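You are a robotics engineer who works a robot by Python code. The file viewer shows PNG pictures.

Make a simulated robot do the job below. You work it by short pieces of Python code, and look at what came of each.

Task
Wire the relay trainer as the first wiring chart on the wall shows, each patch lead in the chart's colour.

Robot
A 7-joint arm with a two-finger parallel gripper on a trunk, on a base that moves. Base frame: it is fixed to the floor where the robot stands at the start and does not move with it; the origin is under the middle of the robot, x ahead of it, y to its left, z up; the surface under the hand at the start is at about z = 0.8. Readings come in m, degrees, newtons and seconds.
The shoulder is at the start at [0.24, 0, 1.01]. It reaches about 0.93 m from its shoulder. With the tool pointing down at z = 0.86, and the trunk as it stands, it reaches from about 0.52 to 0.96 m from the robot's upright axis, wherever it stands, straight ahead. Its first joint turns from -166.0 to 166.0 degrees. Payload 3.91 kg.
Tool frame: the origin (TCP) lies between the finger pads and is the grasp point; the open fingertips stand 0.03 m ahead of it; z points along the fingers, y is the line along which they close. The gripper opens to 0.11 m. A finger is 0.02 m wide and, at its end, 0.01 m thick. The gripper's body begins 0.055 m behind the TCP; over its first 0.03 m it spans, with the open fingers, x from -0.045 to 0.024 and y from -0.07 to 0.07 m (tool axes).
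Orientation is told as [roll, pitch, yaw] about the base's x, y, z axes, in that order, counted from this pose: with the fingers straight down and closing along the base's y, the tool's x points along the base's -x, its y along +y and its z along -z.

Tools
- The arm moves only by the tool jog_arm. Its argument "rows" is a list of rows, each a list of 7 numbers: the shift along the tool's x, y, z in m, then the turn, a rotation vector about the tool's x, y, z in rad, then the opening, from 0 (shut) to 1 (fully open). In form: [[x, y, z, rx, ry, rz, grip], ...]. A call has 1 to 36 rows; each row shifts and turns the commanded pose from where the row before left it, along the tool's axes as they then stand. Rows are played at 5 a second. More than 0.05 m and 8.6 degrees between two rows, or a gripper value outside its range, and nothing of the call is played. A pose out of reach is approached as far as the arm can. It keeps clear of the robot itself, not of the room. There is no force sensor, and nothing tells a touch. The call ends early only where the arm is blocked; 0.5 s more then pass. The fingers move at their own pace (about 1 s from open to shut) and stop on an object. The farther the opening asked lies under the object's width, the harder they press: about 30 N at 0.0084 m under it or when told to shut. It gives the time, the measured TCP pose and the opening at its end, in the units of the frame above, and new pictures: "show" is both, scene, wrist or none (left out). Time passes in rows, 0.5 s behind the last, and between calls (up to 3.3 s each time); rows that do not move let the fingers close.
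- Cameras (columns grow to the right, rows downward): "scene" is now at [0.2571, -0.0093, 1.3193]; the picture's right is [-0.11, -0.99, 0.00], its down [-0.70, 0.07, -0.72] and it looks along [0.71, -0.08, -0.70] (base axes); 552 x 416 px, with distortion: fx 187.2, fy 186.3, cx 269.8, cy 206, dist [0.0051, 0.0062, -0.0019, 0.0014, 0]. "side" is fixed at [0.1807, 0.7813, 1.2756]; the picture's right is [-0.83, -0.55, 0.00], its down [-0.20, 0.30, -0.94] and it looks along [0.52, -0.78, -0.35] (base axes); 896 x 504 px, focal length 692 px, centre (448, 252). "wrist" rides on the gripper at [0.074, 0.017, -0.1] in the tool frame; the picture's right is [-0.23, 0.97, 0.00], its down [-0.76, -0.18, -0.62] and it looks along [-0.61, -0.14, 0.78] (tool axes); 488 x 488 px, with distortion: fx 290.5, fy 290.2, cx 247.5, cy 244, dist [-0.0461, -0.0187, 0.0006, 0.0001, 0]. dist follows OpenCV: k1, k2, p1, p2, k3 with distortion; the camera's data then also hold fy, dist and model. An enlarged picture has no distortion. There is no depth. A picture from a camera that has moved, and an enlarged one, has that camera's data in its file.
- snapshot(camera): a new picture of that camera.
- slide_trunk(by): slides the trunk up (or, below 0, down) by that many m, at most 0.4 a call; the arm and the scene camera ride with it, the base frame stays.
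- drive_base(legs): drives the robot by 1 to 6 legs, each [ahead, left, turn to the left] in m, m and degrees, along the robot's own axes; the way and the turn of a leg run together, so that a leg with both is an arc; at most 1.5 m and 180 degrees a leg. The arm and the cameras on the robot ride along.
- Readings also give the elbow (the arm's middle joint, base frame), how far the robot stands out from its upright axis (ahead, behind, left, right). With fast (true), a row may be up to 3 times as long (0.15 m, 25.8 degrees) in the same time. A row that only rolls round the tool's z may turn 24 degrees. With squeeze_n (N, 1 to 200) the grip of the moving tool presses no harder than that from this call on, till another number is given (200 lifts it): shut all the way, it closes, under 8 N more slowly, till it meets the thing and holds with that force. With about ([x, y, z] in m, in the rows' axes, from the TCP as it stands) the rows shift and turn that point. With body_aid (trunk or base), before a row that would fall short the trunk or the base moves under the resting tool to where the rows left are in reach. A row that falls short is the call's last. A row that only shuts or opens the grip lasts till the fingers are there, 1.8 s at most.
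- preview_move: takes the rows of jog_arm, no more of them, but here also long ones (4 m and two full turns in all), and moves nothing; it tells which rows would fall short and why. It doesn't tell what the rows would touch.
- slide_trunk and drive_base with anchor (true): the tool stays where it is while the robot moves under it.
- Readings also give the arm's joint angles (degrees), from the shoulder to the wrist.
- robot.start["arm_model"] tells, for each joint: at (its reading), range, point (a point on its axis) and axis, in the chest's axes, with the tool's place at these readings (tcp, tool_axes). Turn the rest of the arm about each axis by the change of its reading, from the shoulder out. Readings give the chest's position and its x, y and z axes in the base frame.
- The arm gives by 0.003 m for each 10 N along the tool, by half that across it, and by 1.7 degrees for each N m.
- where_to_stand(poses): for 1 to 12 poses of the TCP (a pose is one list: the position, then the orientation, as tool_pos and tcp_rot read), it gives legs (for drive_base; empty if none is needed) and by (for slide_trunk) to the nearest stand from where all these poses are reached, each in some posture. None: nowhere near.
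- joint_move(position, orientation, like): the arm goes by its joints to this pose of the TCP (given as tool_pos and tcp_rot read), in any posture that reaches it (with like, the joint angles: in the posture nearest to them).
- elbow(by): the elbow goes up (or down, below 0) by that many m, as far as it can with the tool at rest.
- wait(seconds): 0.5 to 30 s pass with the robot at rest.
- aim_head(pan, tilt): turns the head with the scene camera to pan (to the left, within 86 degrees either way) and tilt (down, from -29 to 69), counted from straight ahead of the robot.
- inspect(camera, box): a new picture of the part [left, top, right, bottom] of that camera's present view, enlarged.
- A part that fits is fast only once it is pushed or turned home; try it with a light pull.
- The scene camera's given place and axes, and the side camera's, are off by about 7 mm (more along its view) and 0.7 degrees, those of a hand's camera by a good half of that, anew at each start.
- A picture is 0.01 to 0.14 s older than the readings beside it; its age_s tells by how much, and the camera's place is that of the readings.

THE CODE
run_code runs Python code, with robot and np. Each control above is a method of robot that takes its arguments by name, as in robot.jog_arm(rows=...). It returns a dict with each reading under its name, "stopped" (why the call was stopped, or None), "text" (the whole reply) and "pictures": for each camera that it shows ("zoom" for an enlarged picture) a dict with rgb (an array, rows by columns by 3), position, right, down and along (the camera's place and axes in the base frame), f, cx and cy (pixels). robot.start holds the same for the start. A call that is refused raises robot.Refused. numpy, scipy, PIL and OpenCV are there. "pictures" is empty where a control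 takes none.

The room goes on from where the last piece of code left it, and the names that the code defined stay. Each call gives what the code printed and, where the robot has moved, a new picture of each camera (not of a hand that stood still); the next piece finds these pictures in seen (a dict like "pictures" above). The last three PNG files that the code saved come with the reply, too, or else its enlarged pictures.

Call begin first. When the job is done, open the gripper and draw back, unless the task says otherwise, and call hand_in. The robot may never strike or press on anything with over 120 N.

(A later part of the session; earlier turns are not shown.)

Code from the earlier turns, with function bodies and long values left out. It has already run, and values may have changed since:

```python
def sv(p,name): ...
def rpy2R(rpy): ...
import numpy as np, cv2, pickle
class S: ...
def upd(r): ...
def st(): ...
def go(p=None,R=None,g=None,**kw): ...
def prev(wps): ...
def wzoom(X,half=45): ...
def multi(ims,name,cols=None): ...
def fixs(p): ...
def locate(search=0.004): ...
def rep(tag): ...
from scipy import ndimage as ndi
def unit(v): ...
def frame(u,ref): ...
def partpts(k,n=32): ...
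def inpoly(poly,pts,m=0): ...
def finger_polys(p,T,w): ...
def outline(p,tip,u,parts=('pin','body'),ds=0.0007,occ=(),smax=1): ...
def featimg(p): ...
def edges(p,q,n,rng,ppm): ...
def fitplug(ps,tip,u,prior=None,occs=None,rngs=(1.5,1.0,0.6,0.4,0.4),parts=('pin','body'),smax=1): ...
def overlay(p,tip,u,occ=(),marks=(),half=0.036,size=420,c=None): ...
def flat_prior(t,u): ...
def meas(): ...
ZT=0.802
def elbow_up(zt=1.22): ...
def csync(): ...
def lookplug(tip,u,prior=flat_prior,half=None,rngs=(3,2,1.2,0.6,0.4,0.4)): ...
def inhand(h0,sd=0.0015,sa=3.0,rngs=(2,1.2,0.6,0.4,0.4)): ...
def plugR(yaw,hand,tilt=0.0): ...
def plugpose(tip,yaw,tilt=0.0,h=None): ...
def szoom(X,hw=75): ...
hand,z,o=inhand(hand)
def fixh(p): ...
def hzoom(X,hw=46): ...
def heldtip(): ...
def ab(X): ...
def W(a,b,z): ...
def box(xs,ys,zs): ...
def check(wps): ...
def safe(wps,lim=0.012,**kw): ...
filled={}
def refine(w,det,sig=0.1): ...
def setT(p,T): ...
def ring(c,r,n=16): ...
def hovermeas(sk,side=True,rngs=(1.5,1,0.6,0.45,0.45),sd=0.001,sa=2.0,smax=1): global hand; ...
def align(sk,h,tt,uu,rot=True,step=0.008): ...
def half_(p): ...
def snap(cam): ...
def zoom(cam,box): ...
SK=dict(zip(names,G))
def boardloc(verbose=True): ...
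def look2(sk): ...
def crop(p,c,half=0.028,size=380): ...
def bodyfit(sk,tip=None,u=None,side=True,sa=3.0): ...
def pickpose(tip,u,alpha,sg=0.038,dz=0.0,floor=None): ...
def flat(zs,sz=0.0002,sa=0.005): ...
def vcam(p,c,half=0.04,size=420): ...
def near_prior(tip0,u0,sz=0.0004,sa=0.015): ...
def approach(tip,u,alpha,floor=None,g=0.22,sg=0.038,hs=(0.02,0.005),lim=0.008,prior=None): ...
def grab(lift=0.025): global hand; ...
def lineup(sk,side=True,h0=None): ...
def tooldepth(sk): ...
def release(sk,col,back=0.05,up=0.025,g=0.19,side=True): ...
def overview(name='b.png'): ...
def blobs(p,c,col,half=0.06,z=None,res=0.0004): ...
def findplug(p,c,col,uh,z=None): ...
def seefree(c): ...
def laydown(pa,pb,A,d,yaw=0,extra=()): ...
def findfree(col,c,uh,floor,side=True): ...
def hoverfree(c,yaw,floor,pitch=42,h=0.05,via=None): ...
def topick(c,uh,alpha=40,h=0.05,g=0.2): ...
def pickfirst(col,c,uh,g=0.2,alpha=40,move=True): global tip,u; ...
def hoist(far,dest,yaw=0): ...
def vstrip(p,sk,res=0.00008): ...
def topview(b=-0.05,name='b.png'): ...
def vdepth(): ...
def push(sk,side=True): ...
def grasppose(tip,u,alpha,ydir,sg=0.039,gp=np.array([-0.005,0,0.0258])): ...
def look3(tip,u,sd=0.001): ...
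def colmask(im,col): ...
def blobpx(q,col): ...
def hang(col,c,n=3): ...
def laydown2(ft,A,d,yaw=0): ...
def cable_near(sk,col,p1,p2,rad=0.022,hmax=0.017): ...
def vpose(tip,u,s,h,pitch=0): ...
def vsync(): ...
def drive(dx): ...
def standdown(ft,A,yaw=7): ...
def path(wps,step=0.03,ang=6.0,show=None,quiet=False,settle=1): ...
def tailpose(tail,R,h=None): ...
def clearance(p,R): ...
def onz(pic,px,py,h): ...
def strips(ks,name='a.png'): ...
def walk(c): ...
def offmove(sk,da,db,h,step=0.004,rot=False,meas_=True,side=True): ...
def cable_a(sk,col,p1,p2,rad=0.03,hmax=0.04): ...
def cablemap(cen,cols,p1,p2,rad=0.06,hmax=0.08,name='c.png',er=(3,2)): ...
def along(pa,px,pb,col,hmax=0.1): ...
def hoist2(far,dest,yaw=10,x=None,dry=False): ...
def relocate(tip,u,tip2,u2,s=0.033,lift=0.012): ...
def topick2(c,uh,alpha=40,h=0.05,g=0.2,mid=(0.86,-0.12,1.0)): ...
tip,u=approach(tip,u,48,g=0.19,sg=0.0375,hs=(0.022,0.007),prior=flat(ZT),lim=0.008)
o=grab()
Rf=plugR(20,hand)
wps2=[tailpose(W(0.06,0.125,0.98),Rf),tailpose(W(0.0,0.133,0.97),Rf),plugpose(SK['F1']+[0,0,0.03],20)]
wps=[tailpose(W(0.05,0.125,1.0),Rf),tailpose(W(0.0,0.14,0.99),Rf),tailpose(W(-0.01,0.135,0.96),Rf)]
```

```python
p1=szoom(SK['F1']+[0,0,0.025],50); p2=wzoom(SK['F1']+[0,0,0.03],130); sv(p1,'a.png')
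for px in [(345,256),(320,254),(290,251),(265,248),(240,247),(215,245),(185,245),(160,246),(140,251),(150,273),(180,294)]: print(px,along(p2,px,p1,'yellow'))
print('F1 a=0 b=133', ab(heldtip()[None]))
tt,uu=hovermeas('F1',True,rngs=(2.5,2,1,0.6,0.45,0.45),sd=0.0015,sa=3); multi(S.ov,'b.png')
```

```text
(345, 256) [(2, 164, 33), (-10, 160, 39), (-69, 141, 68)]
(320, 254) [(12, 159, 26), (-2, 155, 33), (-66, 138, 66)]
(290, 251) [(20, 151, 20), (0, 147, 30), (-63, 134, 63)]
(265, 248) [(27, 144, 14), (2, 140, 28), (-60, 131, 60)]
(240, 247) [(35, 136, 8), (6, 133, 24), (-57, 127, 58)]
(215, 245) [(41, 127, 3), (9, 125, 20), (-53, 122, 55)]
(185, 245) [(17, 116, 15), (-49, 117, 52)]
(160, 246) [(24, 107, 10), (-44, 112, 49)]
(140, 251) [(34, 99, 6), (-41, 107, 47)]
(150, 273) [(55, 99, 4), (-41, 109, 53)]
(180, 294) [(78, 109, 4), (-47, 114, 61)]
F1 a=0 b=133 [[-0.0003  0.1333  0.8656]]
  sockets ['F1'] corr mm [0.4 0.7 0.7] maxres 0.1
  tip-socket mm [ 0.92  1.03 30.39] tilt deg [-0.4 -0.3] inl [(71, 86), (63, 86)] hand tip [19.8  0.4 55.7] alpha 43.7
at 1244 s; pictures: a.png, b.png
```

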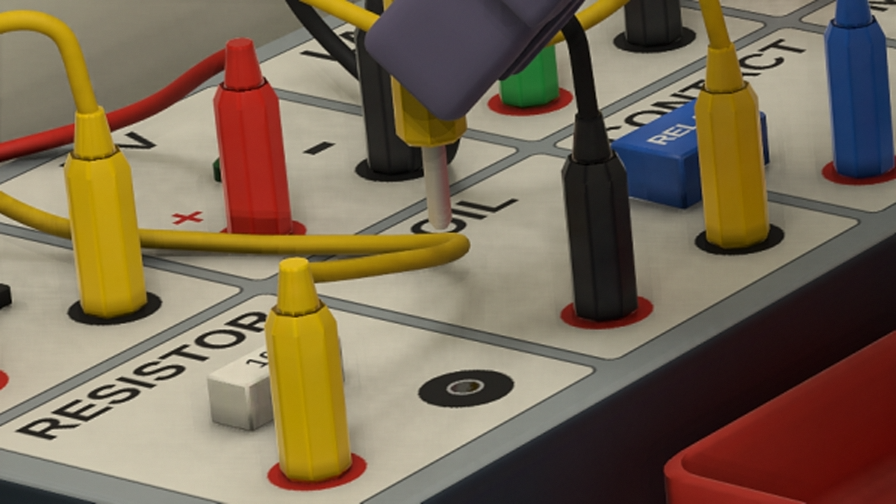

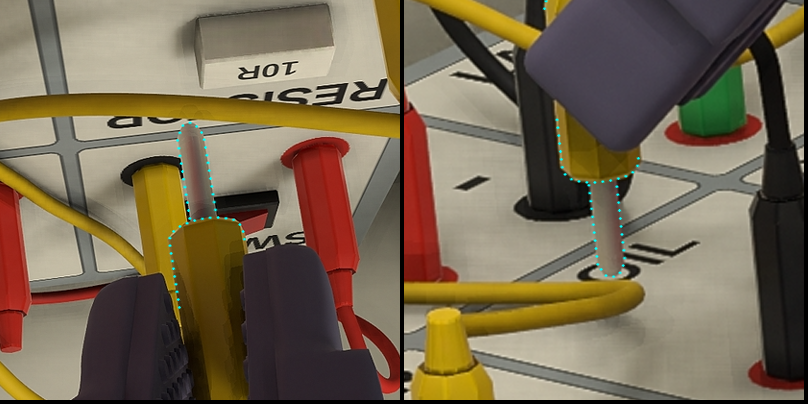

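```python
offmove('F1',-0.015,0,0.031,rot=True); offmove('F1',-0.015,0,0.012); offmove('F1',-0.015,0,0.003,step=0.003)
tt,uu=hovermeas('F1'); sv(szoom(SK['F1']+[0,0,0.025],45),'c.png')
offmove('F1',-0.003,0,0.003,step=0.003); offmove('F1',0.009,-0.002,0.003,step=0.003,meas_=False); upd(robot.wait(seconds=1.5))
offmove('F1',0,0,0.003,step=0.003,meas_=False); tt,uu=hovermeas('F1')
p1=szoom(SK['F1']+[0,0,0.025],45); p2=wzoom(SK['F1']+[0,0,0.02],110); sv(p1,'a.png'); sv(p2,'b.png')
```

```text
sockets ['F1'] corr mm [0.4 0.7 0.7] maxres 0.1
  tip-socket mm [ 0.93  1.04 30.38] tilt deg [-0.4 -0.3] inl [(71, 86), (64, 86)] hand tip [19.8  0.4 55.7] alpha 43.7
  sockets ['F1'] corr mm [0.2 0.2 0.3] maxres 0.1
  tip-socket mm [-14.12  -1.9   30.19] tilt deg [-0.2  0.3] inl [(80, 86), (67, 86)] hand tip [19.8  0.5 55.6] alpha 43.6
  sockets ['F1'] corr mm [-0.3  0.1 -0.4] maxres 0.1
  tip-socket mm [-15.78  -3.03  12.47] tilt deg [-0.1  0.5] inl [(74, 85), (65, 84)] hand tip [20.1  0.6 54.9] alpha 43.3
  sockets [] corr mm [0. 0. 0.] maxres 0.0
  tip-socket mm [-15.77  -2.43   3.06] tilt deg [-0.4  0.9] inl [(73, 82), (73, 86)] hand tip [19.7  0.5 56.2] alpha 43.5
  sockets [] corr mm [0. 0. 0.] maxres 0.0
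  tip-socket mm [-15.76  -2.43   3.06] tilt deg [-0.3  0.9] inl [(73, 82), (71, 86)] hand tip [19.7  0.5 56.2] alpha 43.5
  sockets [] corr mm [0. 0. 0.] maxres 0.0
  tip-socket mm [1.3  0.94 2.44] tilt deg [-0.4  0.5] inl [(69, 84), (61, 85)] hand tip [19.8  0.5 55.7] alpha 43.7
at 1254 s; pictures: scene, wrist, side, c.png, a.png, b.png
```

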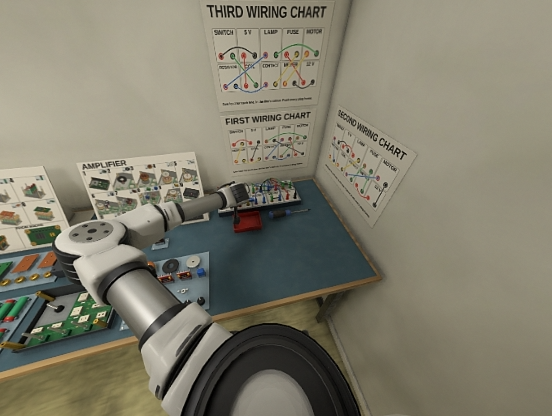

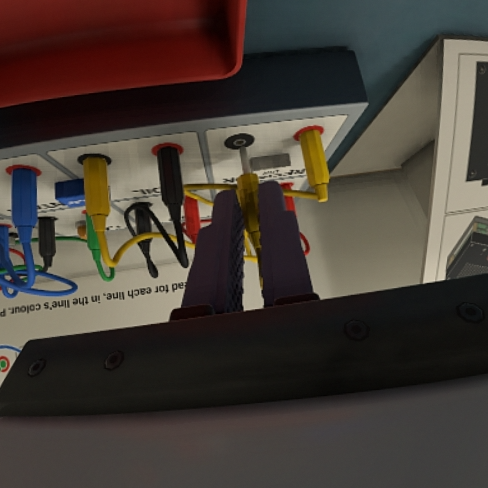

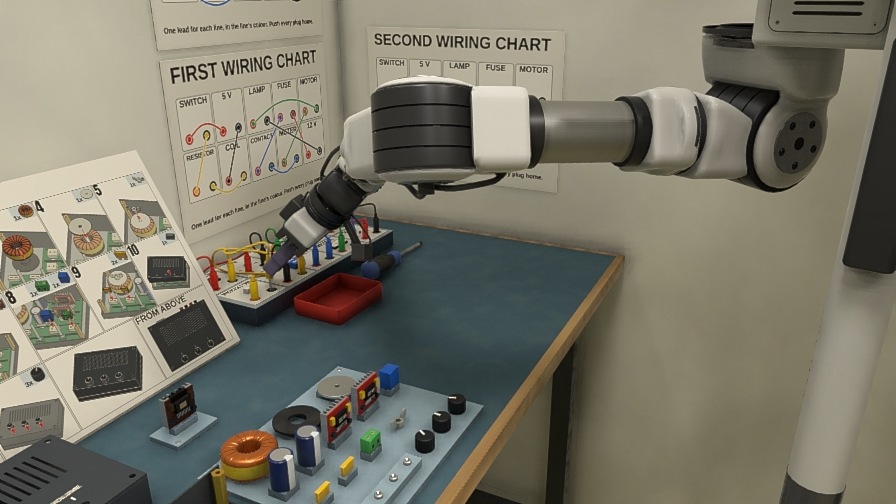

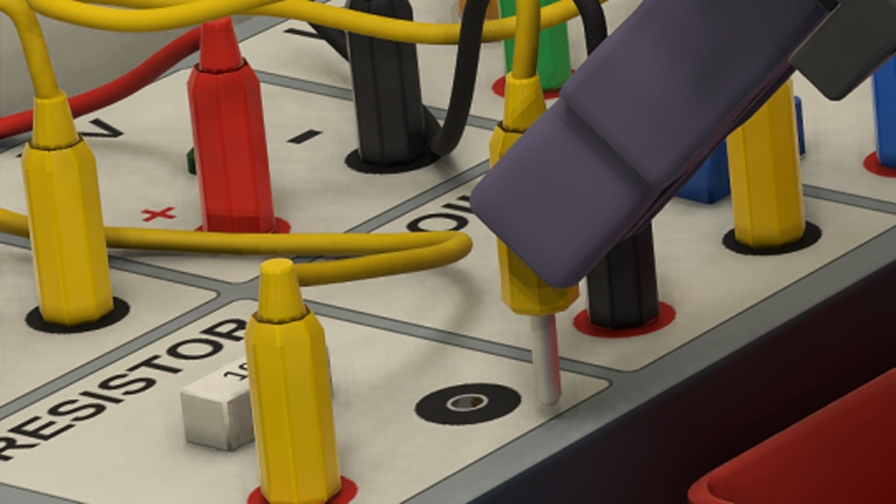

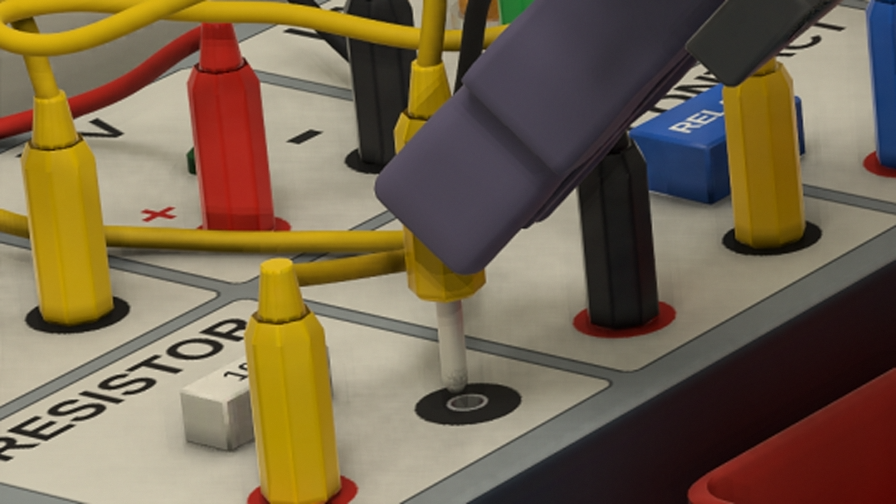

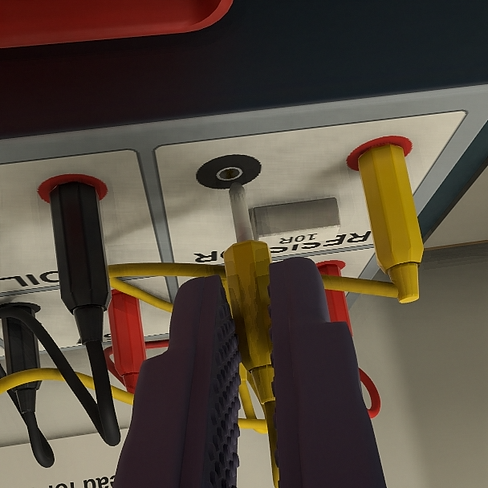

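```python
for k in range(4):
    offmove('F1',0,0.0,0.003,step=0.003); tt,uu=hovermeas('F1')
    if np.linalg.norm((tt-SK['F1'])[:2])<0.8e-3: break
multi(S.ov,'c.png'); S.tu=(tt,uu)
```

```text
sockets [] corr mm [0. 0. 0.] maxres 0.0
  tip-socket mm [1.28 0.95 2.38] tilt deg [-0.6  0.6] inl [(67, 84), (59, 85)] hand tip [19.8  0.5 55.7] alpha 43.8
  sockets ['F1'] corr mm [0.1 0.1 0.2] maxres 0.0
  tip-socket mm [-0.67  0.72  4.  ] tilt deg [-0.4  0.5] inl [(72, 84), (61, 85)] hand tip [20.   0.6 55.2] alpha 43.7
  sockets ['F1'] corr mm [0.1 0.1 0.2] maxres 0.0
  tip-socket mm [-0.68  0.72  4.  ] tilt deg [-0.4  0.5] inl [(73, 84), (61, 85)] hand tip [20.   0.6 55.2] alpha 43.7
  sockets [] corr mm [0. 0. 0.] maxres 0.0
  tip-socket mm [-0.4   0.2   3.12] tilt deg [-0.5  0.3] inl [(70, 85), (53, 81)] hand tip [20.4  0.7 54. ] alpha 43.8
at 1255 s; pictures: scene, wrist, side, c.png
```

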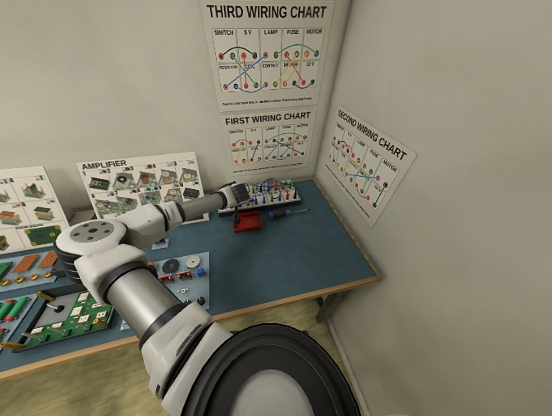

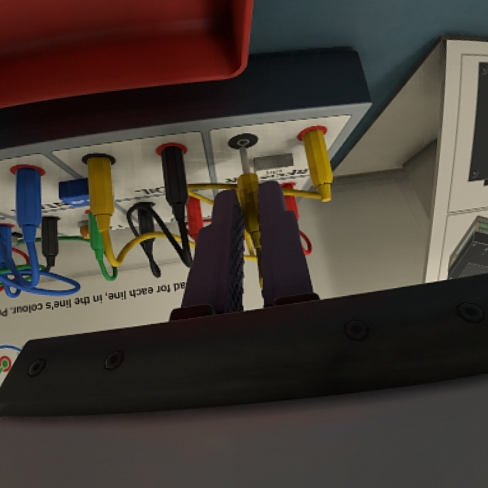

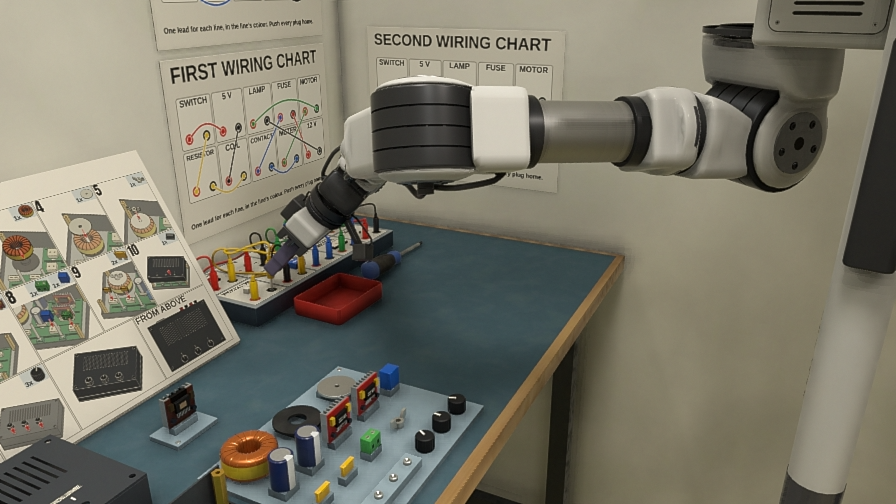

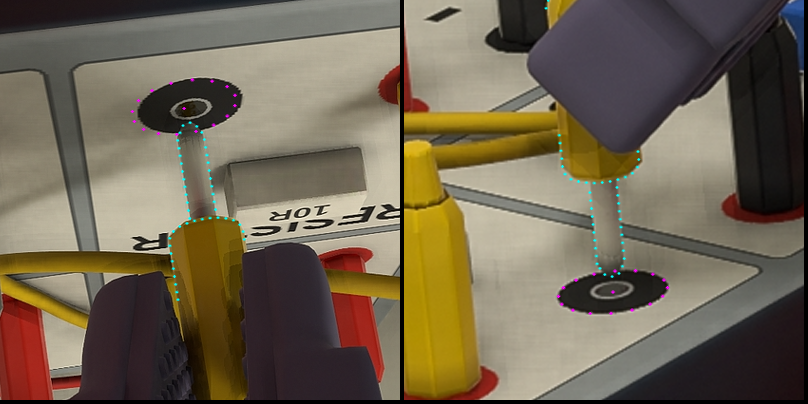

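```python
push('F1'); release('F1','yellow',g=0.18); overview('b.png'); strips(['B0','B1','B2','F0','F1','F2','F3'],'c.png')
```

```text
depths [4.2, 10.4, 16.1, 15.7, 16.2] last cmd 27 under light pull 16.2
at [0.9034 0.0921 0.9322] [-0.2, -43.5, 20.4] err mm [-1.3 -1.5 -0.7] w 0.0198 q [-59 100 104 112 132  65  92] elb [0.52 0.29 1.18]
  depth mm 15.84 tilt [-0.7 -0.1] [(98, 107), (96, 103)] tool says [-33.5 -12.3  44.3] cmd [-32.4 -11.6  44.3]
at 1266 s; pictures: scene, wrist, side, a.png, b.png, c.png
```

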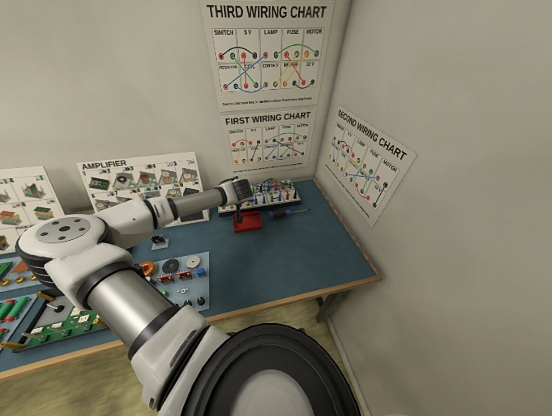

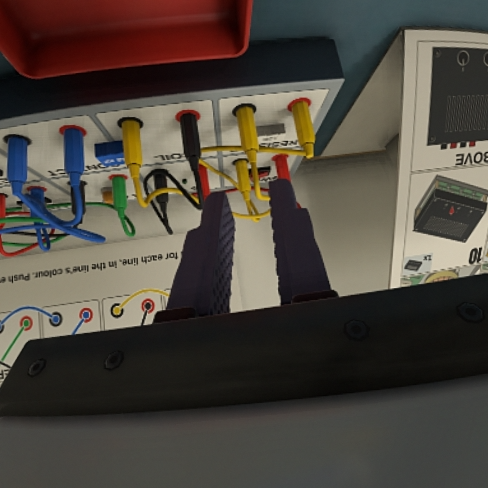

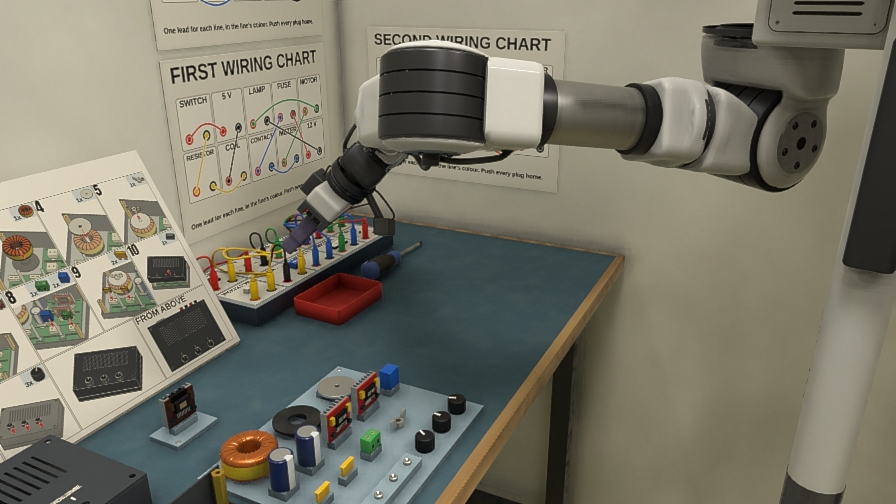

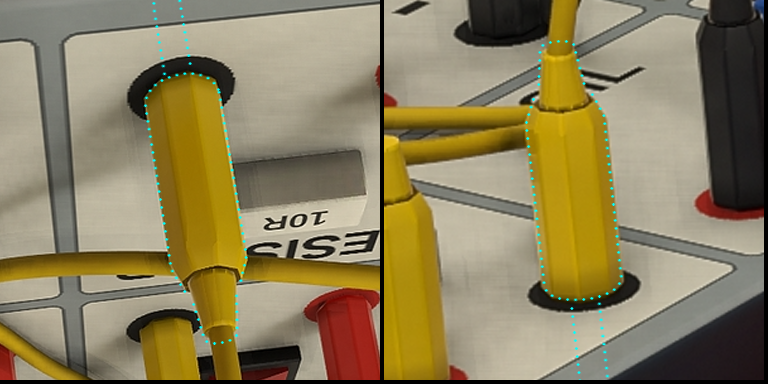

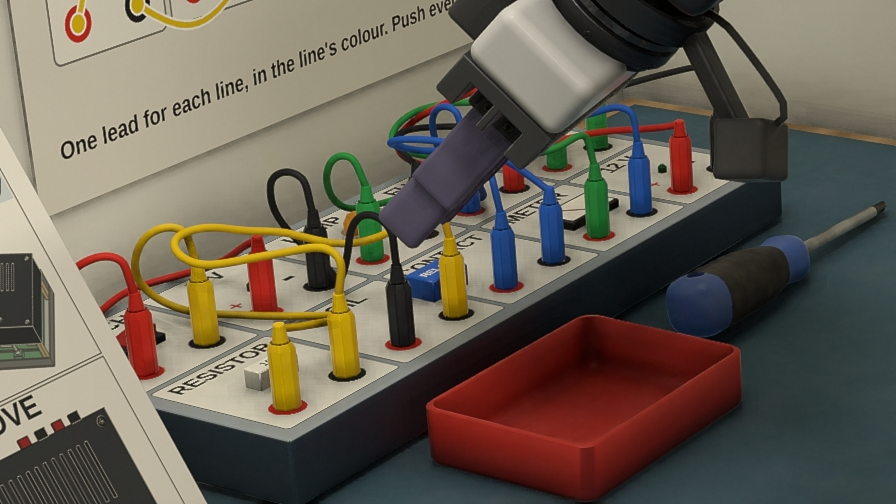

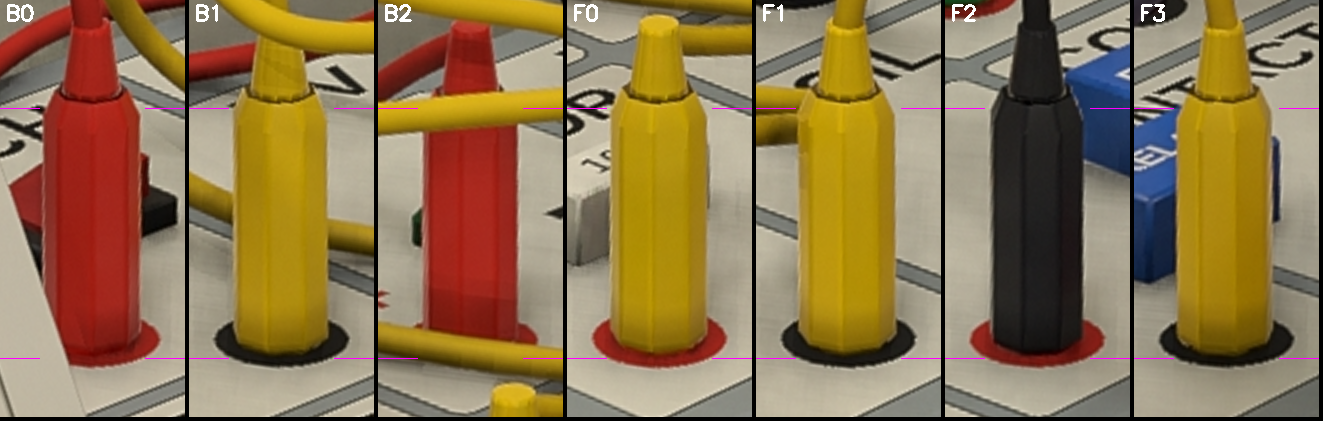

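```python
safe([(S.p+[-0.04,-0.01,0.05],None),([0.78,-0.02,1.05],rpy2R([0,-25,25])),([0.70,-0.12,1.10],rpy2R([0,-10,30]),0.6)],step=0.025,ang=6,settle=3)
upd(robot.wait(seconds=3))
def strips2(ks,name):
    ims=[vstrip(szoom(SK[k]+[0,0,0.02]),k,0.00014) for k in ks]; multi(ims,name)
strips2(['B%d'%i for i in range(10)],'a.png'); strips2(['F%d'%i for i in range(10)],'b.png'); overview('c.png'); print(filled)
```

```text
clear {'back': 0.25, 'right': 0.207, 'poster': 0.161, 'board': 0.145, 'table': 0.135, 'driver': 0.147, 'tray': 0.129}
at [ 0.6963 -0.1217  1.1001] [0.0, -10.1, 30.0] err mm [-3.7 -1.7  0.1] w 0.0665 q [-44 110  73 122  74  97  70] elb [0.58 0.21 1.27]
{'B0': 'red', 'B2': 'red', 'B1': 'yellow', 'F0': 'yellow', 'B4': 'green', 'B9': 'green', 'B3': 'black', 'F2': 'black', 'B6': 'blue', 'F4': 'blue', 'B7': 'red', 'F8': 'red', 'F6': 'green', 'B8': 'green', 'F9': 'black', 'B5': 'black', 'F7': 'blue', 'F5': 'blue', 'F3': 'yellow', 'F1': 'yellow'}
at 1274 s; pictures: scene, wrist, side, a.png, b.png, c.png
```

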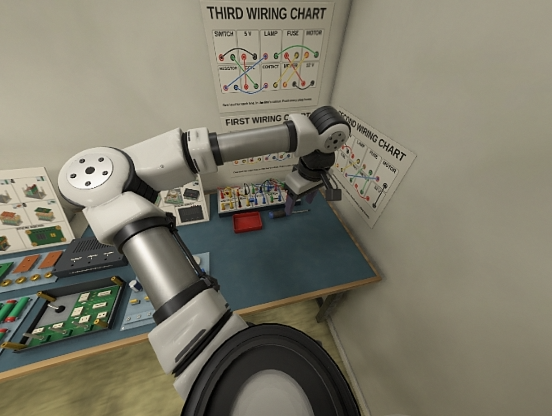

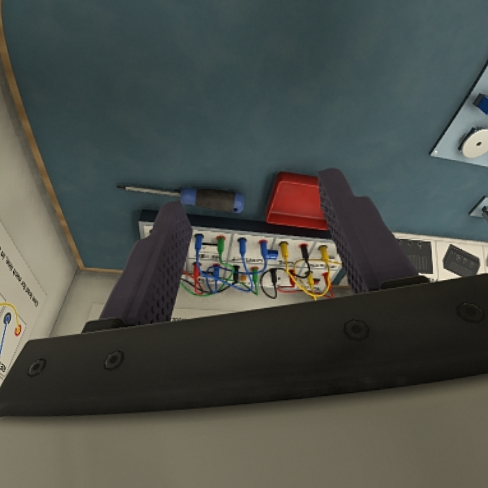

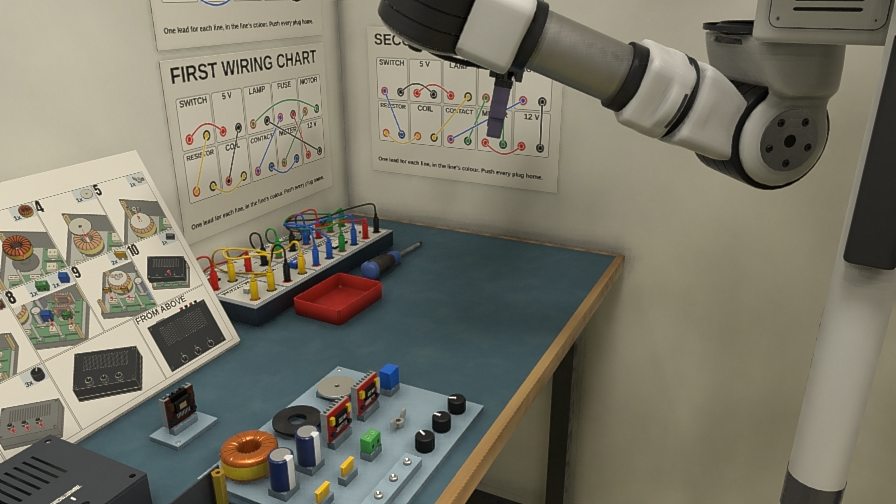

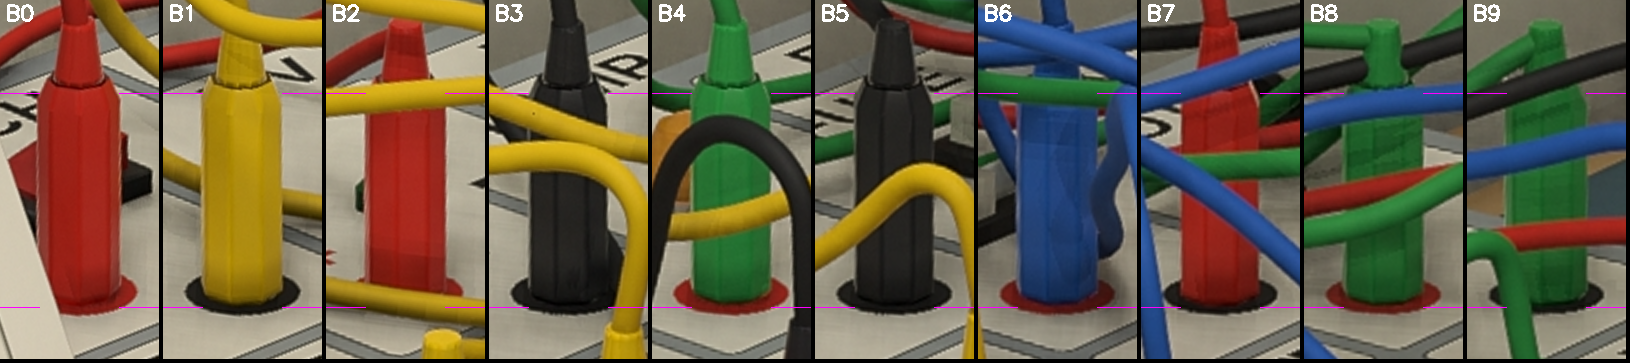

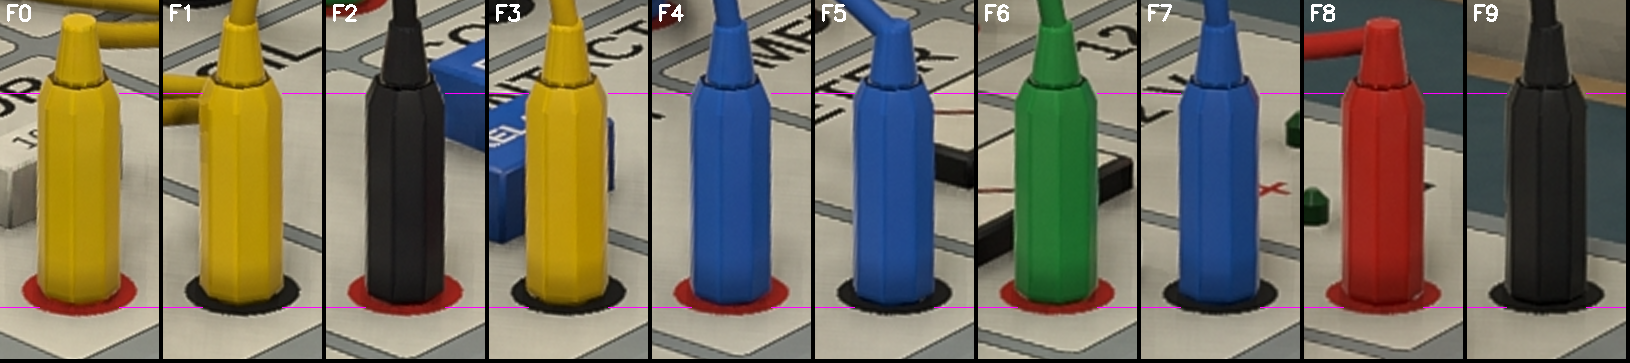

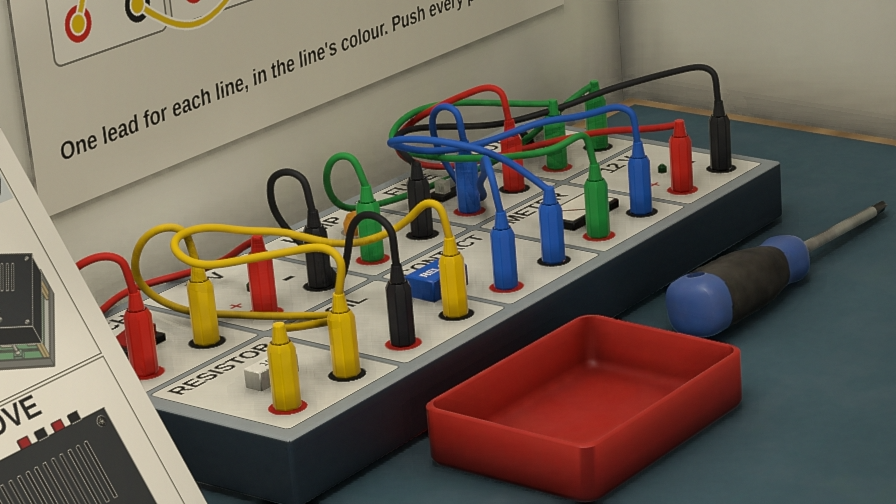

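```python
s0=robot.start['pictures']['side']['rgb'].astype(float); s1=robot.snapshot(camera='side')['pictures']['side']['rgb'].astype(float)
from PIL import Image
df=np.abs(ndi.gaussian_filter(s1,(1,1,0))-ndi.gaussian_filter(s0,(1,1,0))).max(2)
Image.fromarray(np.vstack([s0,np.clip(df[...,None]*4,0,255).repeat(3,2)]).astype(np.uint8)).save('a.png')
safe([([0.62,-0.15,1.02],rpy2R([0,0,30]),1.0)],step=0.025,ang=6,settle=4)
sv(hzoom(W(0.08,0,0.90),62),'b.png'); sv(fixs(zoom('side',[20,40,540,333])),'c.png')
```

```text
clear {'back': 0.442, 'right': 0.194, 'poster': 0.477, 'board': 0.378, 'table': 0.273, 'driver': 0.331, 'tray': 0.324}
at [ 0.6173 -0.1501  1.0189] [-0.3, 0.0, 30.2] err mm [-2.7 -0.1 -1.1] w 0.11 q [-43 103  79 134  73  88  58] elb [0.59 0.21 1.22]
at 1275 s; pictures: scene, wrist, side, a.png, b.png, c.png
```

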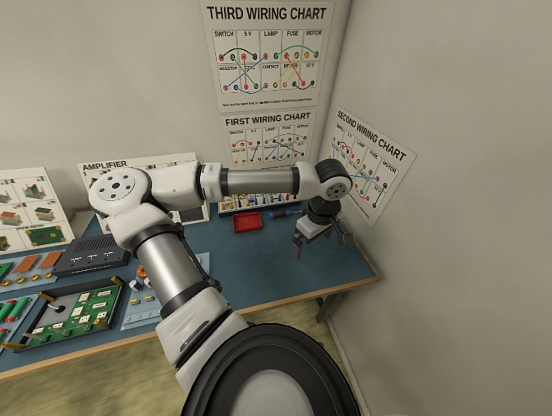

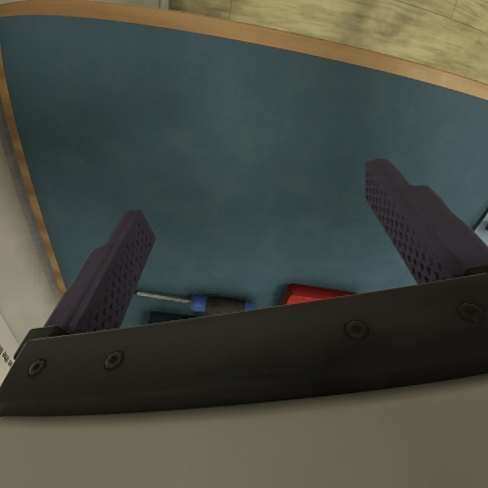

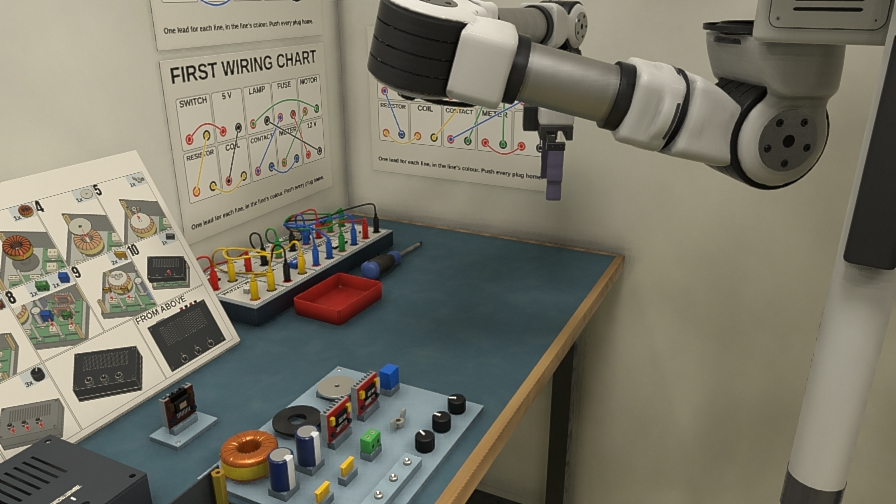

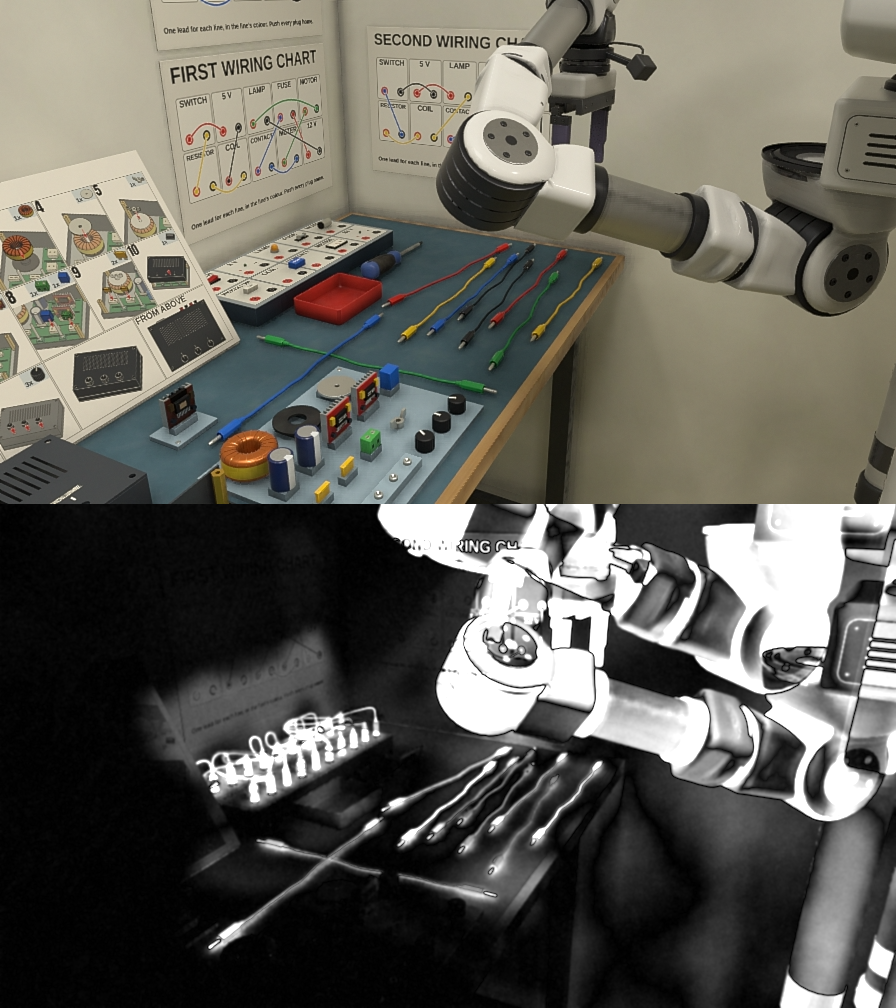

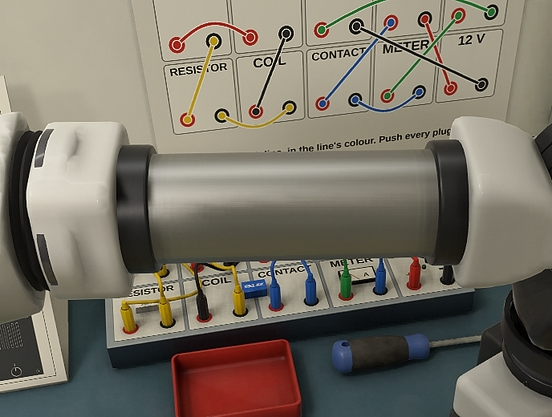

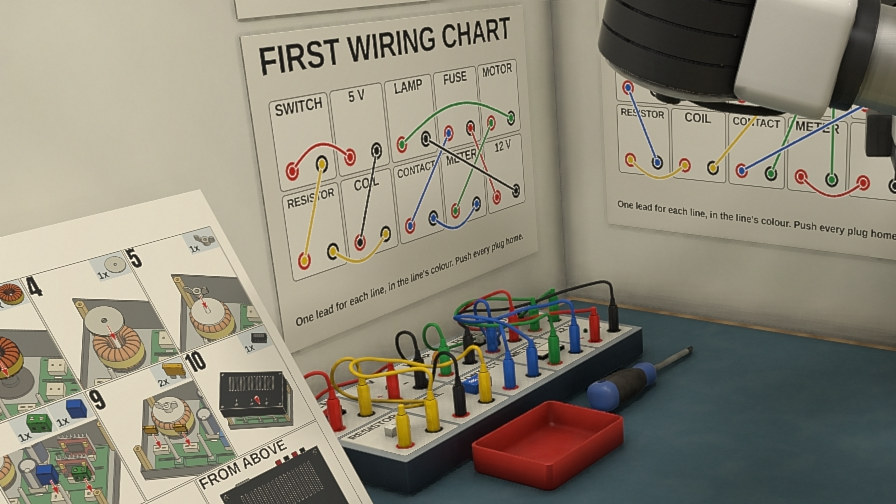

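Request:
hand_in()

```text
Handed in.
```

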